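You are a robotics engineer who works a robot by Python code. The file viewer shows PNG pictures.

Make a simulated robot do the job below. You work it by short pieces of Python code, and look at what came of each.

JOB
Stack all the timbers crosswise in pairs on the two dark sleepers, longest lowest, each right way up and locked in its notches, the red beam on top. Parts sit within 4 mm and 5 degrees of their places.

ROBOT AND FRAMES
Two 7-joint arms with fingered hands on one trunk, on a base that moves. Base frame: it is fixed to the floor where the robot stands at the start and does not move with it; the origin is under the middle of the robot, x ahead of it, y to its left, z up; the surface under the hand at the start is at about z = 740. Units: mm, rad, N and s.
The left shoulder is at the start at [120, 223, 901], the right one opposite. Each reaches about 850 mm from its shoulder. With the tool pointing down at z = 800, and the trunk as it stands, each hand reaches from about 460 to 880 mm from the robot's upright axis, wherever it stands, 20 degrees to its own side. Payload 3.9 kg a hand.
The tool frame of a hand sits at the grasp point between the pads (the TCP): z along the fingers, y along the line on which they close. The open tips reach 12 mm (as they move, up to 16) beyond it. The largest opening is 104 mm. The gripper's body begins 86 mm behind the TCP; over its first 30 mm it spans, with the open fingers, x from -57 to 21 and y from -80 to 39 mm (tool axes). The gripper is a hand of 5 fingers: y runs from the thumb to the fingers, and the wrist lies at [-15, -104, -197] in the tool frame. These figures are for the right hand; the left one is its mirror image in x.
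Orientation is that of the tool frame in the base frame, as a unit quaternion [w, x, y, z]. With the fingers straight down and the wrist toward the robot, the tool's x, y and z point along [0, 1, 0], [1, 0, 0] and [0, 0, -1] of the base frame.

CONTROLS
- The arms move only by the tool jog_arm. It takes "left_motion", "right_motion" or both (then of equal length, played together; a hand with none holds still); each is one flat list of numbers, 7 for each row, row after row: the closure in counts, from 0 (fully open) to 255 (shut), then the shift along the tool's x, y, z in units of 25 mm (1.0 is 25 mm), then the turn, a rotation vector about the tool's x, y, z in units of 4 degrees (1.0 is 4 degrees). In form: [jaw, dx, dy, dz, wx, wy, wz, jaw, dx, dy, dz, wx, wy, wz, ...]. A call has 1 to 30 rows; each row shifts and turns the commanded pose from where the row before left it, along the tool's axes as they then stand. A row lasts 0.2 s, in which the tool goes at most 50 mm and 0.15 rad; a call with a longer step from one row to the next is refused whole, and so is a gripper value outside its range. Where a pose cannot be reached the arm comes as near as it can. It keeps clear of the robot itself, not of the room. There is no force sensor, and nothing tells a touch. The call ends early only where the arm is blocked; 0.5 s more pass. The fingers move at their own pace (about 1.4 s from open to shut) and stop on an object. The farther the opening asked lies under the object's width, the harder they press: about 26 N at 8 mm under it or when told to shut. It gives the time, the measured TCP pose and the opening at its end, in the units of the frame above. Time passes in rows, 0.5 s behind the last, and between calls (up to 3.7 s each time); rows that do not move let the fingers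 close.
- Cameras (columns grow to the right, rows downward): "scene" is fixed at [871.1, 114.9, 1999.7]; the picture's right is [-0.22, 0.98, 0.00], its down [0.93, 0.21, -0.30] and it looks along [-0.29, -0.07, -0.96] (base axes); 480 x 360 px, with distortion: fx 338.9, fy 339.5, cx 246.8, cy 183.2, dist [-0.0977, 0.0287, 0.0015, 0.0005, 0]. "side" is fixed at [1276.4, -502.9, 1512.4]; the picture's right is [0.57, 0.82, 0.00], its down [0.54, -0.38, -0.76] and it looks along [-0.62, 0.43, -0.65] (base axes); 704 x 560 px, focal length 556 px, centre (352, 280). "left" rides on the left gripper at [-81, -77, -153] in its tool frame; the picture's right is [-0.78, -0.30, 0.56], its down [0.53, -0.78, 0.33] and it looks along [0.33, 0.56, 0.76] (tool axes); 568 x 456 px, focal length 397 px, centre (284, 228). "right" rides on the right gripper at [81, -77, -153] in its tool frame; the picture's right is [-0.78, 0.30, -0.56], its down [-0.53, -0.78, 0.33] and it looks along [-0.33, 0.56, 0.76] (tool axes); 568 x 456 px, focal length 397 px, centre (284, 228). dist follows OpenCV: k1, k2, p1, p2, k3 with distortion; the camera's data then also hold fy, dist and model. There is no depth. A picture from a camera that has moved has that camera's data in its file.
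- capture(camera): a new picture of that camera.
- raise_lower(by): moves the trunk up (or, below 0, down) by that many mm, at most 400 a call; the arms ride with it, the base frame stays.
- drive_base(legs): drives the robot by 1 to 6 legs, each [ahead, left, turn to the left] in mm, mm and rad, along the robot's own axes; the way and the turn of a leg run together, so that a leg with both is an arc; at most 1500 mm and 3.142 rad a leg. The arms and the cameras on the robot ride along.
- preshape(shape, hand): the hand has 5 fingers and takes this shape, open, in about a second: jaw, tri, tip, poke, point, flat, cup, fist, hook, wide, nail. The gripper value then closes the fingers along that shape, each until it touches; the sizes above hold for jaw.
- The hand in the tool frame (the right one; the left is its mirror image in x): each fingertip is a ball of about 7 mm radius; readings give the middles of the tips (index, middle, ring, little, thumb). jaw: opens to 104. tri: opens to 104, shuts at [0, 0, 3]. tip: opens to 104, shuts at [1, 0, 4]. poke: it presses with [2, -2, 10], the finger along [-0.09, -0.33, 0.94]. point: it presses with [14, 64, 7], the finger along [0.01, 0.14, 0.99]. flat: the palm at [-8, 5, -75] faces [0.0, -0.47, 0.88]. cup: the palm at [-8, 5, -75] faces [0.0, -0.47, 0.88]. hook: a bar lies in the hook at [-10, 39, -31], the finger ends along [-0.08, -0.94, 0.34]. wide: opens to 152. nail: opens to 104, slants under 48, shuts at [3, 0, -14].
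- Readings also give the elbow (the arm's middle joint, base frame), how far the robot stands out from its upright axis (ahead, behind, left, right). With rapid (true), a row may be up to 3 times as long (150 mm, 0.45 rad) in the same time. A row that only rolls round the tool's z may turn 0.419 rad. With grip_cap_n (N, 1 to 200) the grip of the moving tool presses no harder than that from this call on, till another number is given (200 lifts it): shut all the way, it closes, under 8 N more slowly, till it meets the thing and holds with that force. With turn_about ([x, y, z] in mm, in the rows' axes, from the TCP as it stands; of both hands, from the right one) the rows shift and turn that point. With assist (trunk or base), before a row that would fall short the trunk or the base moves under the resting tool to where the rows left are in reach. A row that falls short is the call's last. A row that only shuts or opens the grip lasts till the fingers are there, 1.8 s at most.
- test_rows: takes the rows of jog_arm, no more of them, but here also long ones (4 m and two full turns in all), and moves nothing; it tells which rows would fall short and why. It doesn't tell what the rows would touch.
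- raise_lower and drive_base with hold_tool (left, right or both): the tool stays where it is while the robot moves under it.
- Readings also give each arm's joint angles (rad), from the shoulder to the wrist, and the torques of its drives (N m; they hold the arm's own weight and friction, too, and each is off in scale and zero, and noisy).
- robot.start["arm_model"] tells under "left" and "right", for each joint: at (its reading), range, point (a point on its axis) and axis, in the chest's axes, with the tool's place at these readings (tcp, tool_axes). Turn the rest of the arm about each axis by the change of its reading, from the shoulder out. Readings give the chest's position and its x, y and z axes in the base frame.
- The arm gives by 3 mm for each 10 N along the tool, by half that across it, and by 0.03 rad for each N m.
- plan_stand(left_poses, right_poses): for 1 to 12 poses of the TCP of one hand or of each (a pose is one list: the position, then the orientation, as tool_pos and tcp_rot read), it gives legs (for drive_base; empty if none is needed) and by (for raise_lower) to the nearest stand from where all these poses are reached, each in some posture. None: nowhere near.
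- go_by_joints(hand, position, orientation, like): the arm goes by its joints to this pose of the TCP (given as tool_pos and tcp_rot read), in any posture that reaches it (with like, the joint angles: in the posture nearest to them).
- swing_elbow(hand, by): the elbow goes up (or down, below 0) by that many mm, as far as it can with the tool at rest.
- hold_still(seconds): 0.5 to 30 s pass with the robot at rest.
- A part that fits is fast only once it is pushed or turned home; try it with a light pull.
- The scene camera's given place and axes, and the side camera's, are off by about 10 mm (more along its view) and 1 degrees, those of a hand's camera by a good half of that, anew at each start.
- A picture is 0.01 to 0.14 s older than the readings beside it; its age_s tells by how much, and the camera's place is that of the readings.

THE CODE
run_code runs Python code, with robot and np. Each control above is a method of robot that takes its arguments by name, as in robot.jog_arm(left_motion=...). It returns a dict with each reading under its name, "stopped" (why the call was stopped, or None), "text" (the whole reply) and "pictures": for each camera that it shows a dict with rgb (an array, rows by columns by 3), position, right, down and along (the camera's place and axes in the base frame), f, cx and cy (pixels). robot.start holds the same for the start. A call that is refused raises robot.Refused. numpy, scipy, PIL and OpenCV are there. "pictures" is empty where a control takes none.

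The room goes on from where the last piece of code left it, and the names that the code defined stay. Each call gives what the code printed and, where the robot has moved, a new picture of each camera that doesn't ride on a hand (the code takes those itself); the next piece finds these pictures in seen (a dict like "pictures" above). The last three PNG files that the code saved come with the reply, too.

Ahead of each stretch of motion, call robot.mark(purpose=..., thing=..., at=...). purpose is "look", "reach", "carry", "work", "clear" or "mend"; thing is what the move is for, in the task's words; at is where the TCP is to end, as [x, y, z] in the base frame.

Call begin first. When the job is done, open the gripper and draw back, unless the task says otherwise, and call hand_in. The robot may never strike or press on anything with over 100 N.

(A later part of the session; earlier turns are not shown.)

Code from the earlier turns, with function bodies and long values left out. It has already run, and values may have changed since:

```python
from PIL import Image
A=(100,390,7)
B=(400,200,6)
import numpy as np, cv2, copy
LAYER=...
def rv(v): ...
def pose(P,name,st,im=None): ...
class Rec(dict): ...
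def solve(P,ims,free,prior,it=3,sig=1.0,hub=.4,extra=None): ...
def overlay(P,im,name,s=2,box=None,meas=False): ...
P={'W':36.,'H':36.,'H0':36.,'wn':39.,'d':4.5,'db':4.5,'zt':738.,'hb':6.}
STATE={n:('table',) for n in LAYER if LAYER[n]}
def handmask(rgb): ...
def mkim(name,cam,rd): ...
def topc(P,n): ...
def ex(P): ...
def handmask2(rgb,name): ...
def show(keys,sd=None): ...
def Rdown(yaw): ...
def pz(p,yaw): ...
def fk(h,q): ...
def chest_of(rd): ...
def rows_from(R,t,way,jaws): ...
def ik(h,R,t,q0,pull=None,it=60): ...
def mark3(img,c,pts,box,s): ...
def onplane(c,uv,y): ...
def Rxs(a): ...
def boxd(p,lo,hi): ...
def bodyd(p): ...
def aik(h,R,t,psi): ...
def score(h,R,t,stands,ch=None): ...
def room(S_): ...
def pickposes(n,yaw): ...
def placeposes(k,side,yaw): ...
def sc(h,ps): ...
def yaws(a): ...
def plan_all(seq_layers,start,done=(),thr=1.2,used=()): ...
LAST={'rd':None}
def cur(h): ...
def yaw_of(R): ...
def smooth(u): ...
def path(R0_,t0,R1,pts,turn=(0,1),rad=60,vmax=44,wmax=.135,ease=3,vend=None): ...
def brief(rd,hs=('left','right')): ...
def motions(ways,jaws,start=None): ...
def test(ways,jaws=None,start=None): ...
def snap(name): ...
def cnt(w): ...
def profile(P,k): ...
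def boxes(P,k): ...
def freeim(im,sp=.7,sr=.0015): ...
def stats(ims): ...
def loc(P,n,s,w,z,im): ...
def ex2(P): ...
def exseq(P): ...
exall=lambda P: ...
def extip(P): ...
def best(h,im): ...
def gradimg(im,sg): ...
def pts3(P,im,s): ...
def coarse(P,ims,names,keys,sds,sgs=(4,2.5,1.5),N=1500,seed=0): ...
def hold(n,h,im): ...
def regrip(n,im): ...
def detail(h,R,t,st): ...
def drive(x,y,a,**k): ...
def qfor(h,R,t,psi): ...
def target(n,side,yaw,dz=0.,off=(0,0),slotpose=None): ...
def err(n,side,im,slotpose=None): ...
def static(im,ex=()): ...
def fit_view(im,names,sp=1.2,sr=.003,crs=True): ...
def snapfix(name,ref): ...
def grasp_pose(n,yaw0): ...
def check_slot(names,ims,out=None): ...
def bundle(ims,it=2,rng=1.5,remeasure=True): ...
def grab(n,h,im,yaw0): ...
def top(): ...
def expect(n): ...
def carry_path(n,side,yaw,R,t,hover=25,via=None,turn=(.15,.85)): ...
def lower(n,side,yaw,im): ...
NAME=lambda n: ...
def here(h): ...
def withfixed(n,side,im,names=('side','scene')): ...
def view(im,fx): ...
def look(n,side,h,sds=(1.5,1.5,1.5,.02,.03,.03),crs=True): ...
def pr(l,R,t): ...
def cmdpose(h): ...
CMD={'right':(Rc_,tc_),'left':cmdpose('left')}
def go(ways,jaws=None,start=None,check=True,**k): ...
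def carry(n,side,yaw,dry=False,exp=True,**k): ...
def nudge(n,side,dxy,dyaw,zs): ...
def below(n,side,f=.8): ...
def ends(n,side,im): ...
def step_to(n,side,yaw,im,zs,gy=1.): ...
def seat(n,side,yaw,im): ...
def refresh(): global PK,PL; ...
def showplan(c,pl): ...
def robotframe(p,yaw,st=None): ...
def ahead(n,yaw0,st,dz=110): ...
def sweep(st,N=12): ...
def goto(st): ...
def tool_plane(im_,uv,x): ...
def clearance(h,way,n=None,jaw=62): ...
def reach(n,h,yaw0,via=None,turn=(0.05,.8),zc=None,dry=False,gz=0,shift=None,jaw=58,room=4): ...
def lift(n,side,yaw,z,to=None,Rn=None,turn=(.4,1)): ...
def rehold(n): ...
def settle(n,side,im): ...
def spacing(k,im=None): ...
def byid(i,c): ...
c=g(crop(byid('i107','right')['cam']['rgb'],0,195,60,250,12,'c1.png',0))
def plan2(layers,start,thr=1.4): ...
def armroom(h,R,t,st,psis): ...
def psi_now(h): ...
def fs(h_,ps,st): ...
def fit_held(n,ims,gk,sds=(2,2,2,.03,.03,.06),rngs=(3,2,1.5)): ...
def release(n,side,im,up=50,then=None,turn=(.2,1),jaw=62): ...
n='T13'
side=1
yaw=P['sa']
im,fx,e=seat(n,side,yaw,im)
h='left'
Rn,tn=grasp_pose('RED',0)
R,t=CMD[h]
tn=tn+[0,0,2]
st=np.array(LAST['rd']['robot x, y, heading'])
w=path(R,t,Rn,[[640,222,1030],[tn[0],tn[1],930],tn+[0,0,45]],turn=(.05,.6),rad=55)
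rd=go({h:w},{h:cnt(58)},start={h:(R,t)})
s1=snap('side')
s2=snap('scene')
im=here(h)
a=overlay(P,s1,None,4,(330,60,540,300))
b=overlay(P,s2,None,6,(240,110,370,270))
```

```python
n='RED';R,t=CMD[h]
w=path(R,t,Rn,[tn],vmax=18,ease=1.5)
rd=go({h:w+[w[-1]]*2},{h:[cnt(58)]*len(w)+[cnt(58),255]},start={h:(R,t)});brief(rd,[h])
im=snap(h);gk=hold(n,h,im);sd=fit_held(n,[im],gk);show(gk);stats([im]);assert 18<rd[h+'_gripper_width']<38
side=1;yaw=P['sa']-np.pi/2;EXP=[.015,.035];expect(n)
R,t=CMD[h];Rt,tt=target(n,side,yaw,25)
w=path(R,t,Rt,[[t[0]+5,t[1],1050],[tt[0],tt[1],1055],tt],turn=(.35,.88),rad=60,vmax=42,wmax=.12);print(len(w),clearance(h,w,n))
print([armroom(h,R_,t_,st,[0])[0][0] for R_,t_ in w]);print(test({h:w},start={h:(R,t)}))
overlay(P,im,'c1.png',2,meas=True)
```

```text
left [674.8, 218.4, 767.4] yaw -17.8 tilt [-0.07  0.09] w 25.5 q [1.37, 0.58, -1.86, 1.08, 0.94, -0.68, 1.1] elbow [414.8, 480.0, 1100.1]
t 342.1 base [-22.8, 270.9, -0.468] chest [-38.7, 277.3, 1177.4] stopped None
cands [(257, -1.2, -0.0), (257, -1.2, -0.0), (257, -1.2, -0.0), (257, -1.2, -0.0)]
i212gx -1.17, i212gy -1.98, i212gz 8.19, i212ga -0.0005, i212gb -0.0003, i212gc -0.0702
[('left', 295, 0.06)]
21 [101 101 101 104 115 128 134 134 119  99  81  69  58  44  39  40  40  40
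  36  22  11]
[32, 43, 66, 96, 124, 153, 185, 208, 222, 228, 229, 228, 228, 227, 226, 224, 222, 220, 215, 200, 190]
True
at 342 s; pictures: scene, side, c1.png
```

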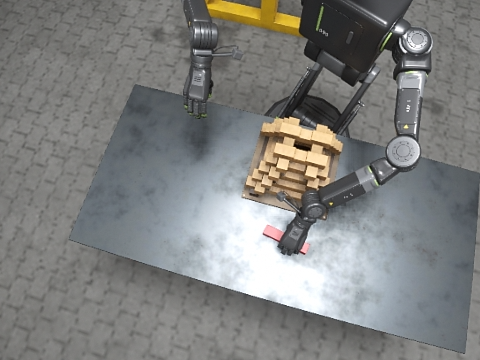

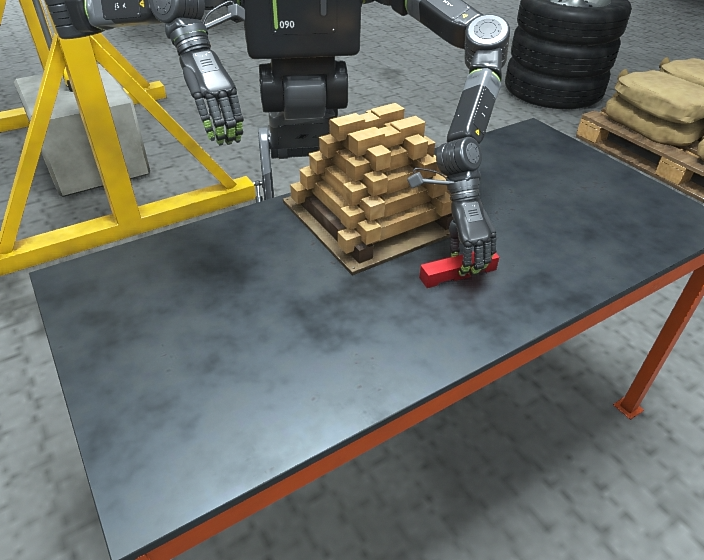

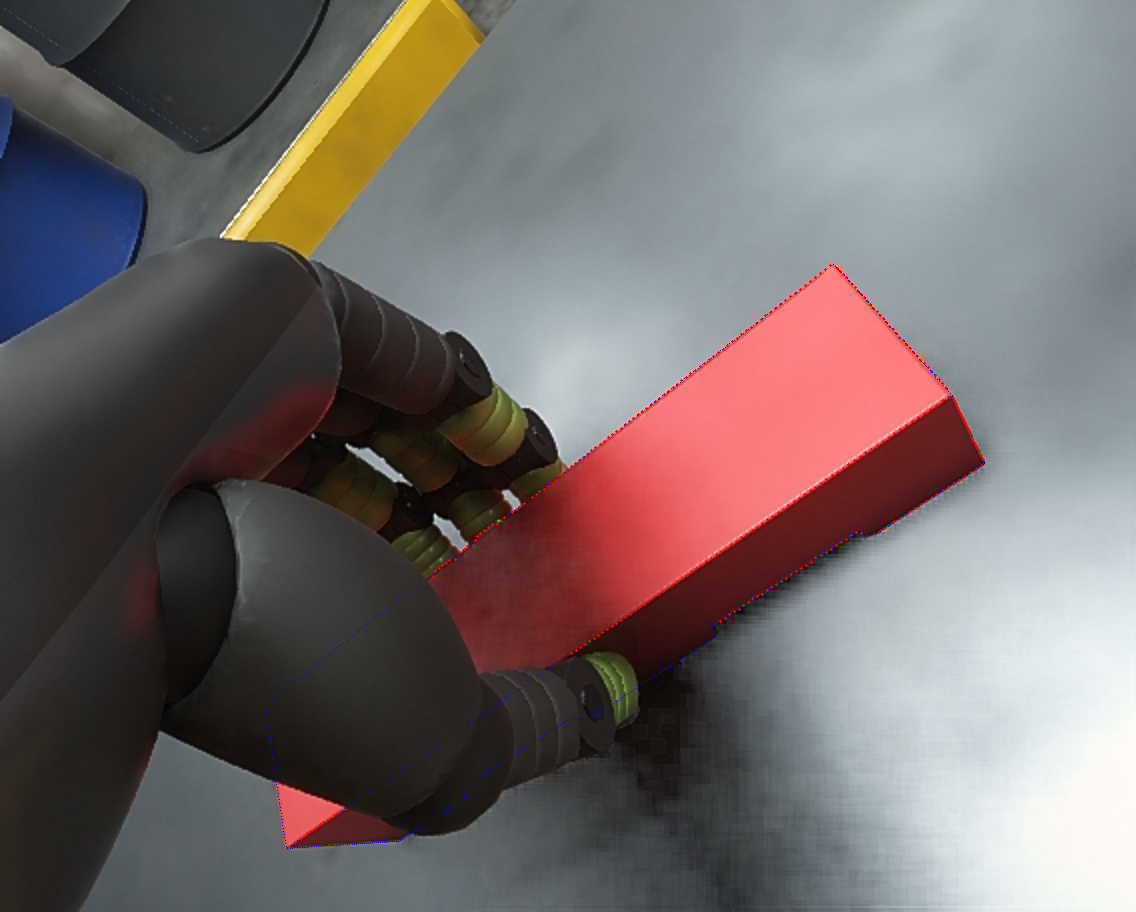

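```python
print(n,h,side,yaw,len(w))
print(target(n,side,yaw)[1], tt)
robot.mark(purpose='carry',thing='red beam',at=target(n,side,yaw)[1].tolist())
rd=go({h:w},start={h:(R,t)})
im,e=look(n,side,h)
fx,e=withfixed(n,side,im)
view(im,fx)
```

```text
RED left 1 -1.6346655219698227 21
[395.39322257 198.43093168 999.50899644] [ 395.39322257  198.43093168 1024.50899644]
cands [(210, -0.7, -0.028), (210, -0.7, -0.028), (210, -0.7, -0.028), (210, -0.7, -0.028)]
i213gx -0.70, i213gy -2.01, i213gz 8.43, i213ga 0.0110, i213gb -0.0278, i213gc -0.0265
i213l_x 0.74, i213l_y -1.03, i213l_z 0.65, i213l_a 0.0048, i213l_b 0.0052, i213l_c -0.0019
ERR RED [0.43, -1.41, 25.41, 1.1, 1.09, -0.51]
[('left', 916, 0.18), ('side', 142, 0.23), ('scene', 72, 0.17)]
ERR2 RED [-0.4, -0.68, 25.4, 0.92, 0.9, -0.4] sd [0.14 0.18 0.16]
T7 -1.7 0.5 -0.22  T2 -1.8 -0.2 0.13  T10 0.2 2.2 0.08  T13 -0.6 2.4 0.04
at 347 s; pictures: scene, side, c1.png
```

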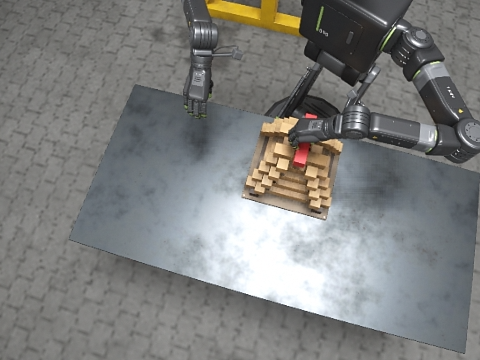

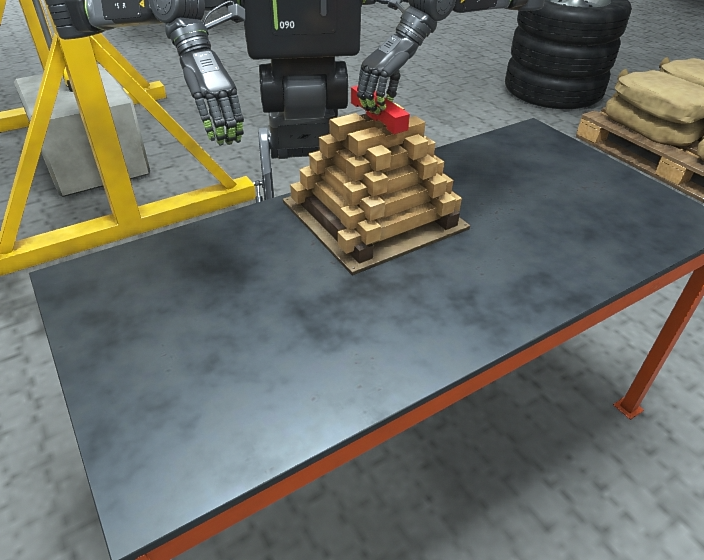

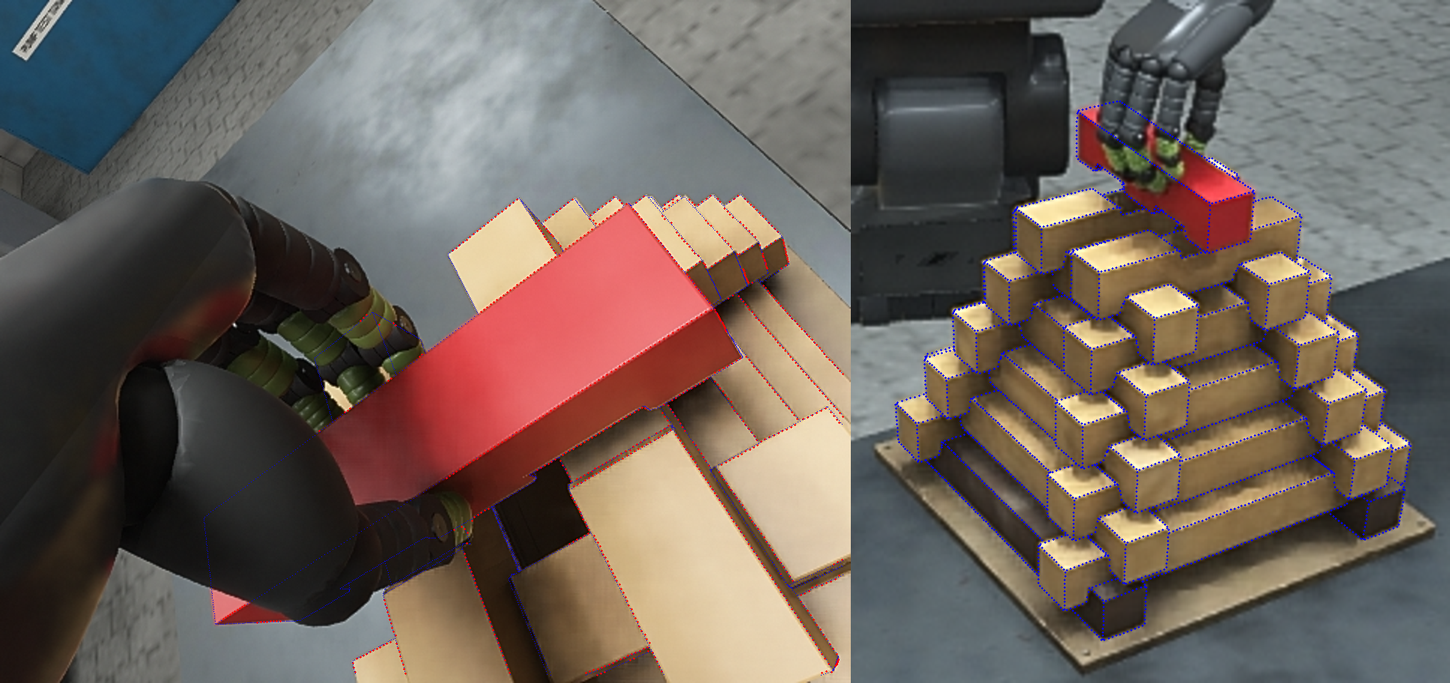

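```python
im,fx,e=seat(n,side,yaw,im); view(im,fx)
```

```text
left [393.7, 197.8, 1009.2] yaw -95.6 tilt [ 1.56 -0.88] w 22.9 q [1.7, 1.0, -1.57, 2.08, 1.7, -0.95, -0.14] elbow [387.0, 607.4, 1192.3]
t 347.9 base [-22.8, 270.9, -0.468] chest [-38.8, 278.3, 1178.1] stopped None
cands [(238, -0.7, -0.026), (238, -0.7, -0.026), (238, -0.7, -0.026), (238, -0.7, -0.026)]
i216gx -0.67, i216gy -2.06, i216gz 8.51, i216ga 0.0146, i216gb -0.0260, i216gc -0.0302
i216l_x 1.13, i216l_y -0.73, i216l_z 0.43, i216l_a 0.0031, i216l_b 0.0030, i216l_c 0.0011
ERR RED [-0.72, -0.74, 9.66, 0.21, -0.19, -0.22]
[('left', 1051, 0.17), ('side', 133, 0.2), ('scene', 69, 0.19)]
ERR2 RED [-1.0, -0.56, 9.64, 0.13, -0.28, -0.23] sd [0.14 0.17 0.13]
T7 -2.0 0.5 -0.16  T2 -2.0 0.0 0.10  T10 0.3 2.5 0.07  T13 -0.5 2.7 0.09
fit-cmd [ 0.64 -0.48 -0.78] [-0.08 -0.16  0.04]
ENDS along 1.61 side -0.71 -0.15 up 9.46 9.83
left [393.8, 199.8, 999.6] yaw -96.2 tilt [ 1.21 -0.98] w 22.9 q [1.68, 1.0, -1.58, 2.08, 1.7, -0.94, -0.16] elbow [388.2, 609.2, 1190.0]
t 349.6 base [-22.8, 270.9, -0.468] chest [-38.9, 278.3, 1178.1] stopped None
cands [(219, -0.7, -0.021), (219, -0.7, -0.021), (219, -0.7, -0.021), (219, -0.7, -0.021)]
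i219gx -0.65, i219gy -1.95, i219gz 8.49, i219ga 0.0157, i219gb -0.0206, i219gc -0.0323
i219l_x -0.96, i219l_y -0.04, i219l_z -0.16, i219l_a 0.0007, i219l_b 0.0015, i219l_c 0.0004
ERR RED [-2.0, 0.36, -0.44, 0.05, -0.09, -0.58]
[('left', 1032, 0.17), ('side', 135, 0.24), ('scene', 73, 0.2)]
ERR2 RED [-2.08, 0.78, -0.2, 0.09, -0.03, -0.58] sd [0.14 0.13 0.12]
T7 -2.0 0.8 -0.09  T2 -2.1 0.1 0.06  T10 0.6 2.6 0.11  T13 -0.4 2.5 0.10
fit-cmd [0.1  0.9  0.77] [-0.02  0.21 -0.23]
ENDS along 0.43 side 0.55 0.83 up -0.22 -0.18
at 350 s; pictures: scene, side, c1.png
```

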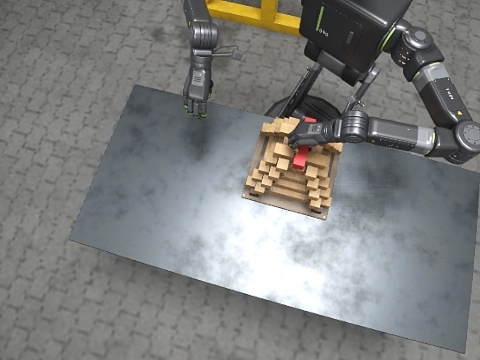

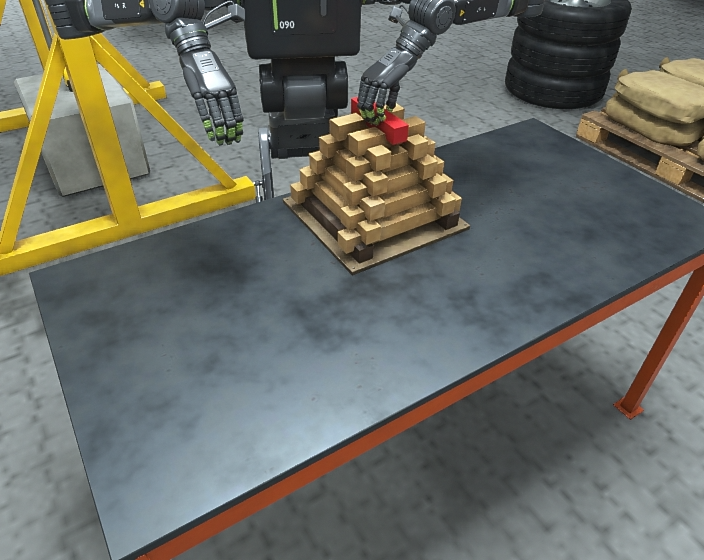

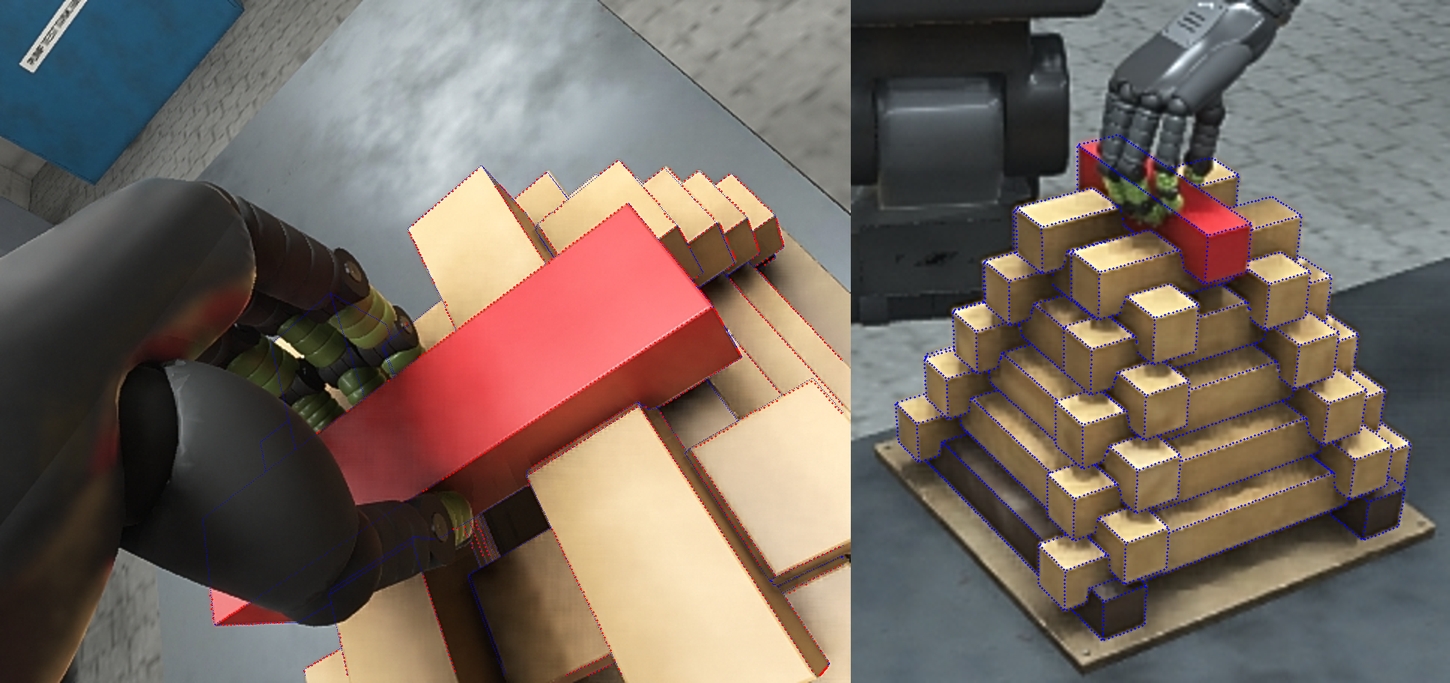

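```python
release('RED',1,im,up=70,then=(Rdown(yaw_of(CMD['left'][0])),[[440,440,1075]]),jaw=58)
```

```text
clear [  9  19  43  50  63  75  89 112 130 139]
left [440.4, 438.3, 1076.7] yaw -96.1 tilt [ 0.21 -0.36] w 59.0 q [1.7, 1.58, -1.35, 1.94, 2.15, -1.4, -0.8] elbow [259.1, 744.0, 1185.8]
t 354.0 base [-22.8, 270.9, -0.468] chest [-40.2, 277.9, 1179.5] stopped None
at 354 s; pictures: scene, side
```

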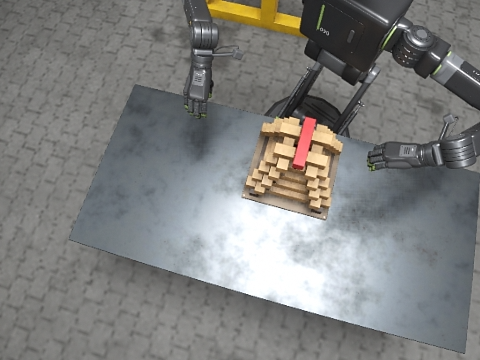

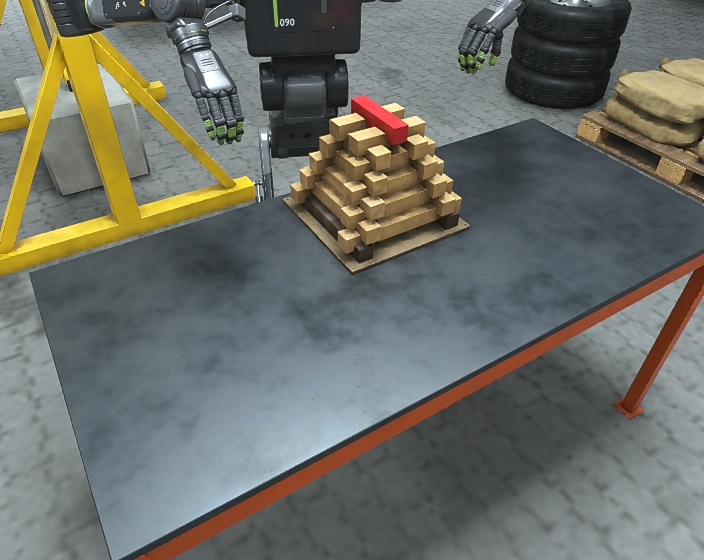

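```python
s1=snap('side'); s2=snap('scene')
names=sorted(LAYER,key=lambda k:LAYER[k])
print(names)
try:
    r=check_slot(names,[s1,s2])
except Exception as ex:
    import traceback; traceback.print_exc()
from PIL import Image
a=robot.capture(camera='side')['pictures']['side']['rgb']
b=robot.capture(camera='scene')['pictures']['scene']['rgb']
c=robot.capture(camera='left')['pictures']['left']['rgb']
A=Image.fromarray(np.asarray(a,np.uint8)).crop((270,80,490,285)).resize((1100,1025),Image.LANCZOS); A.save('f1.png')
B=Image.fromarray(np.asarray(b,np.uint8)).crop((230,105,355,230)).resize((875,875),Image.LANCZOS); B.save('f2.png')
Image.fromarray(np.asarray(c,np.uint8)).resize((1136,912),Image.LANCZOS).save('f3.png')
```

```text
['SR', 'SL', 'T4', 'T16', 'T3', 'T9', 'T8', 'T17', 'T14', 'T11', 'T6', 'T5', 'T18', 'T1', 'T15', 'T12', 'T7', 'T2', 'T10', 'T13', 'RED']
Traceback (most recent call last):
  File "code104", line 5, in <module>
    r=check_slot(names,[s1,s2])
  File "<string>", line 14, in check_slot
  File "<string>", line 179, in solve
KeyError: 'SRdu'
at 354 s; pictures: f1.png, f2.png, f3.png
```

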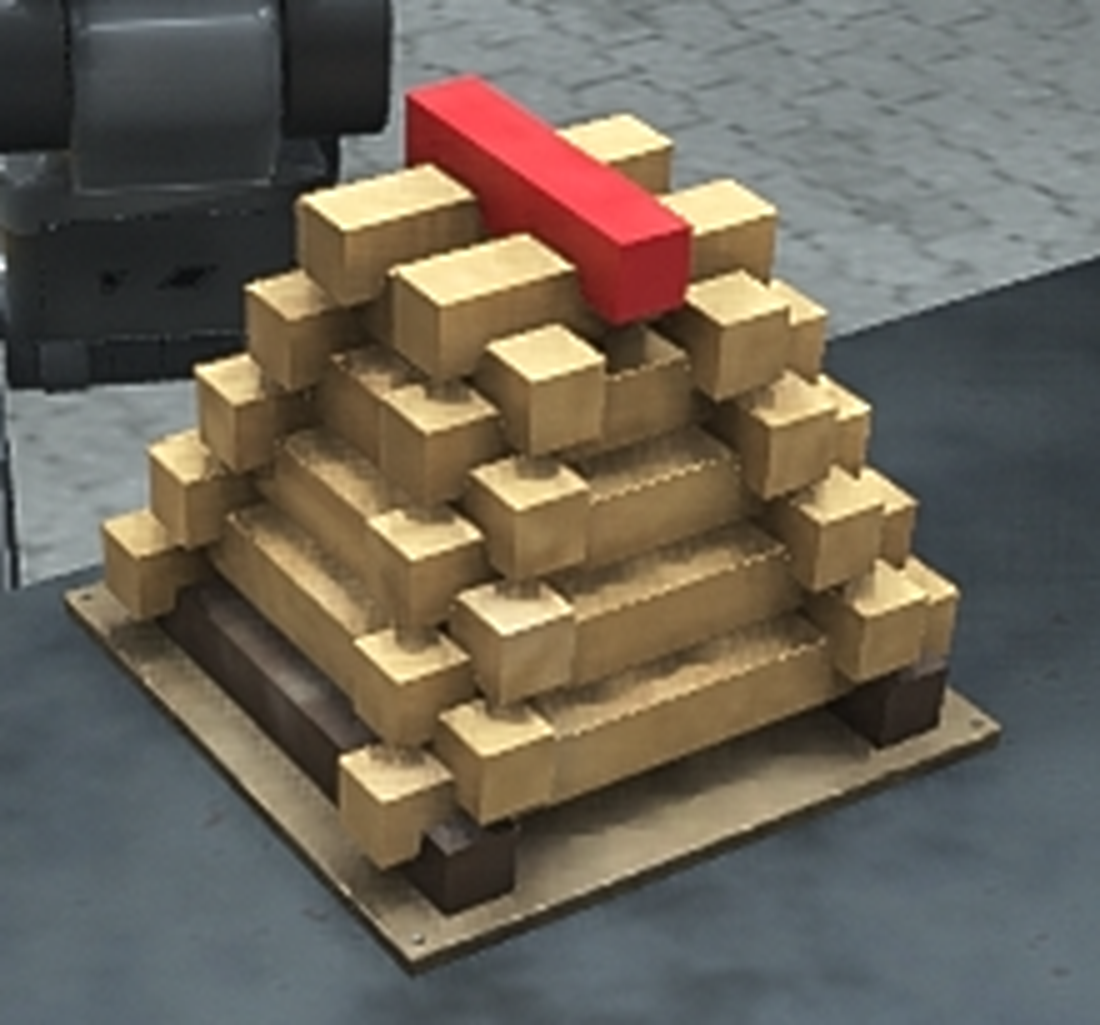

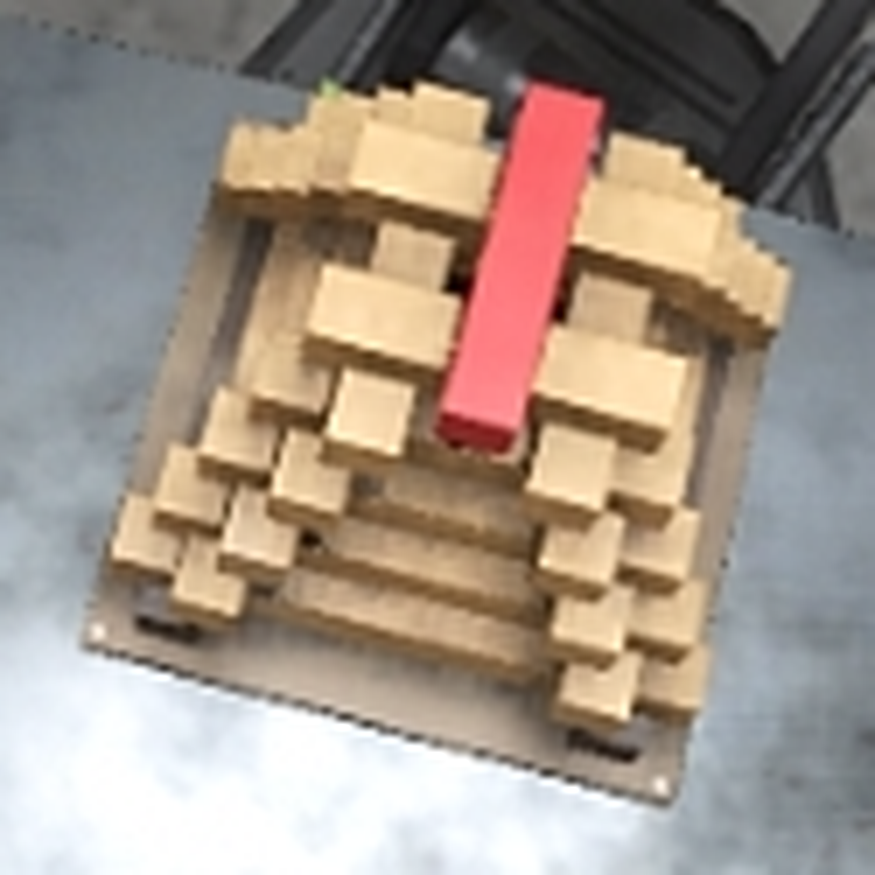

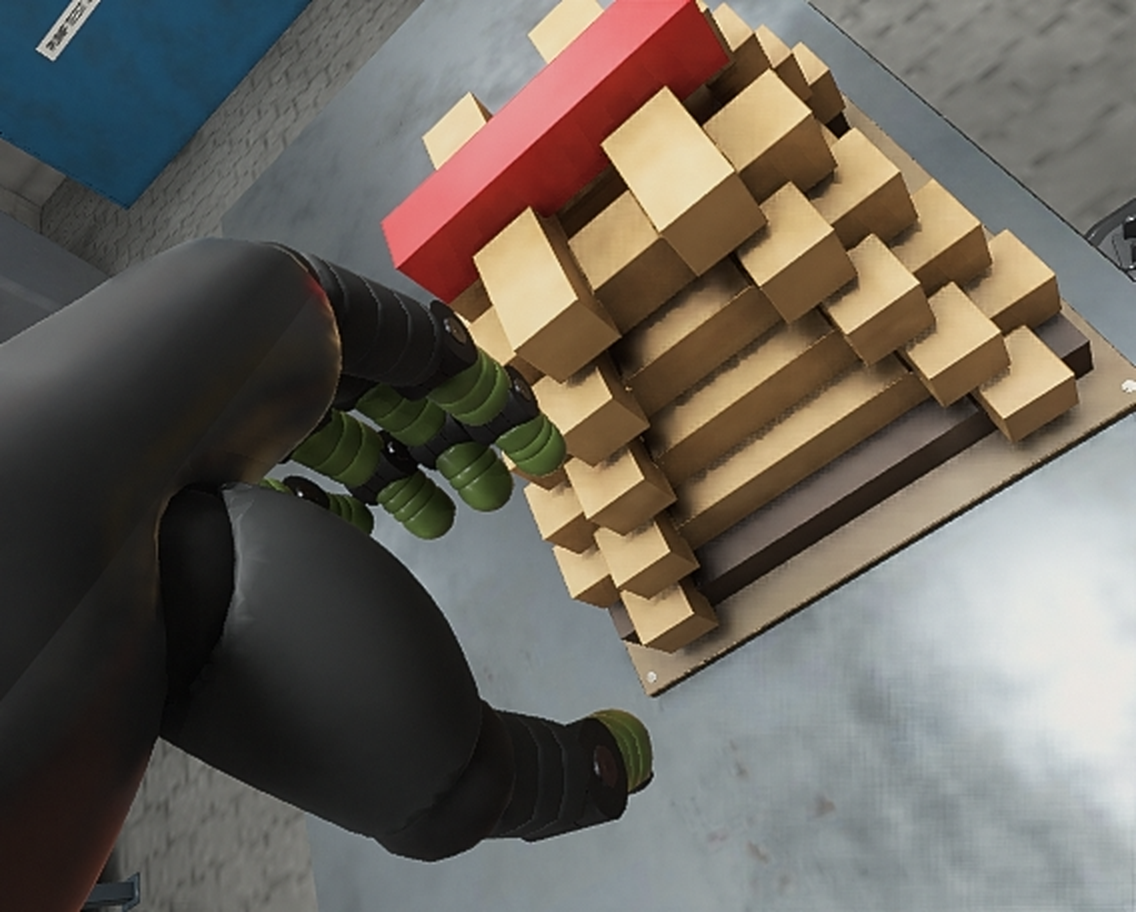

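```python
names=[k for k in names if k not in('SR','SL')]
r=check_slot(names,[s1,s2])
```

```text
T4 off (along,across,up) [ 0.09  0.43 -0.39] deg [ 0.68 -0.09  0.17] sd [1.2 1.4 1.3]
T16 off (along,across,up) [ 0.12 -0.29 -0.23] deg [ 0.05 -0.12  0.1 ] sd [1.6 2.6 2.4]
T3 off (along,across,up) [-0.5  -0.57 -0.04] deg [ 0.07  0.09 -0.17] sd [2.1 1.8 2.3]
T9 off (along,across,up) [-0.06 -0.08 -0.42] deg [ 0.48  0.05 -0.2 ] sd [2.  1.2 1.5]
T8 off (along,across,up) [ 0.02 -0.06 -0.39] deg [ 0.47 -0.13  0.31] sd [1.2 1.3 1.2]
T17 off (along,across,up) [ 0.11 -0.29 -0.59] deg [ 0.09 -0.24  0.11] sd [1.7 2.4 2.3]
T14 off (along,across,up) [-0.63 -0.29 -0.02] deg [ 0.1   0.06 -0.08] sd [2.  2.3 2.2]
T11 off (along,across,up) [ 0.41 -0.53 -0.73] deg [0.19 0.04 0.37] sd [1.9 1.6 1.6]
T6 off (along,across,up) [-0.66  0.24 -0.12] deg [ 0.3  -0.21  0.32] sd [1.3 1.3 1.2]
T5 off (along,across,up) [-0.39 -0.12 -0.49] deg [ 0.09 -0.18 -0.02] sd [1.8 2.5 2.3]
T18 off (along,across,up) [-0.71 -0.56 -0.08] deg [ 0.11  0.06 -0.12] sd [2.  2.  2.1]
T1 off (along,across,up) [-0.56 -0.47 -0.38] deg [0.13 0.06 0.06] sd [1.9 1.6 1.5]
T15 off (along,across,up) [ 0.12  0.02 -0.09] deg [ 0.05 -0.04  0.04] sd [1.7 2.5 2.1]
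T12 off (along,across,up) [-0.45  0.8   0.23] deg [ 0.02 -0.16 -0.05] sd [1.3 1.5 1.2]
T7 off (along,across,up) [-1.32 -0.17  0.23] deg [ 0.1   0.12 -0.1 ] sd [1.9 2.  1.9]
T2 off (along,across,up) [-1.28 -0.1   0.31] deg [ 0.15  0.1  -0.19] sd [1.8 1.7 1.8]
T10 off (along,across,up) [0.27 1.26 0.11] deg [ 0.36 -0.01  0.02] sd [1.3 1.5 1. ]
T13 off (along,across,up) [-0.12  1.96 -0.27] deg [ 0.22 -0.1  -0.14] sd [1.1 1.3 0.9]
RED off (along,across,up) [-0.94  0.44 -0.04] deg [ 0.32  0.16 -0.66] sd [1.8 1.4 1.1]
at 354 s; pictures: none, as the robot has not moved
```

Request:
hand_in()

```text
Handed in.
```

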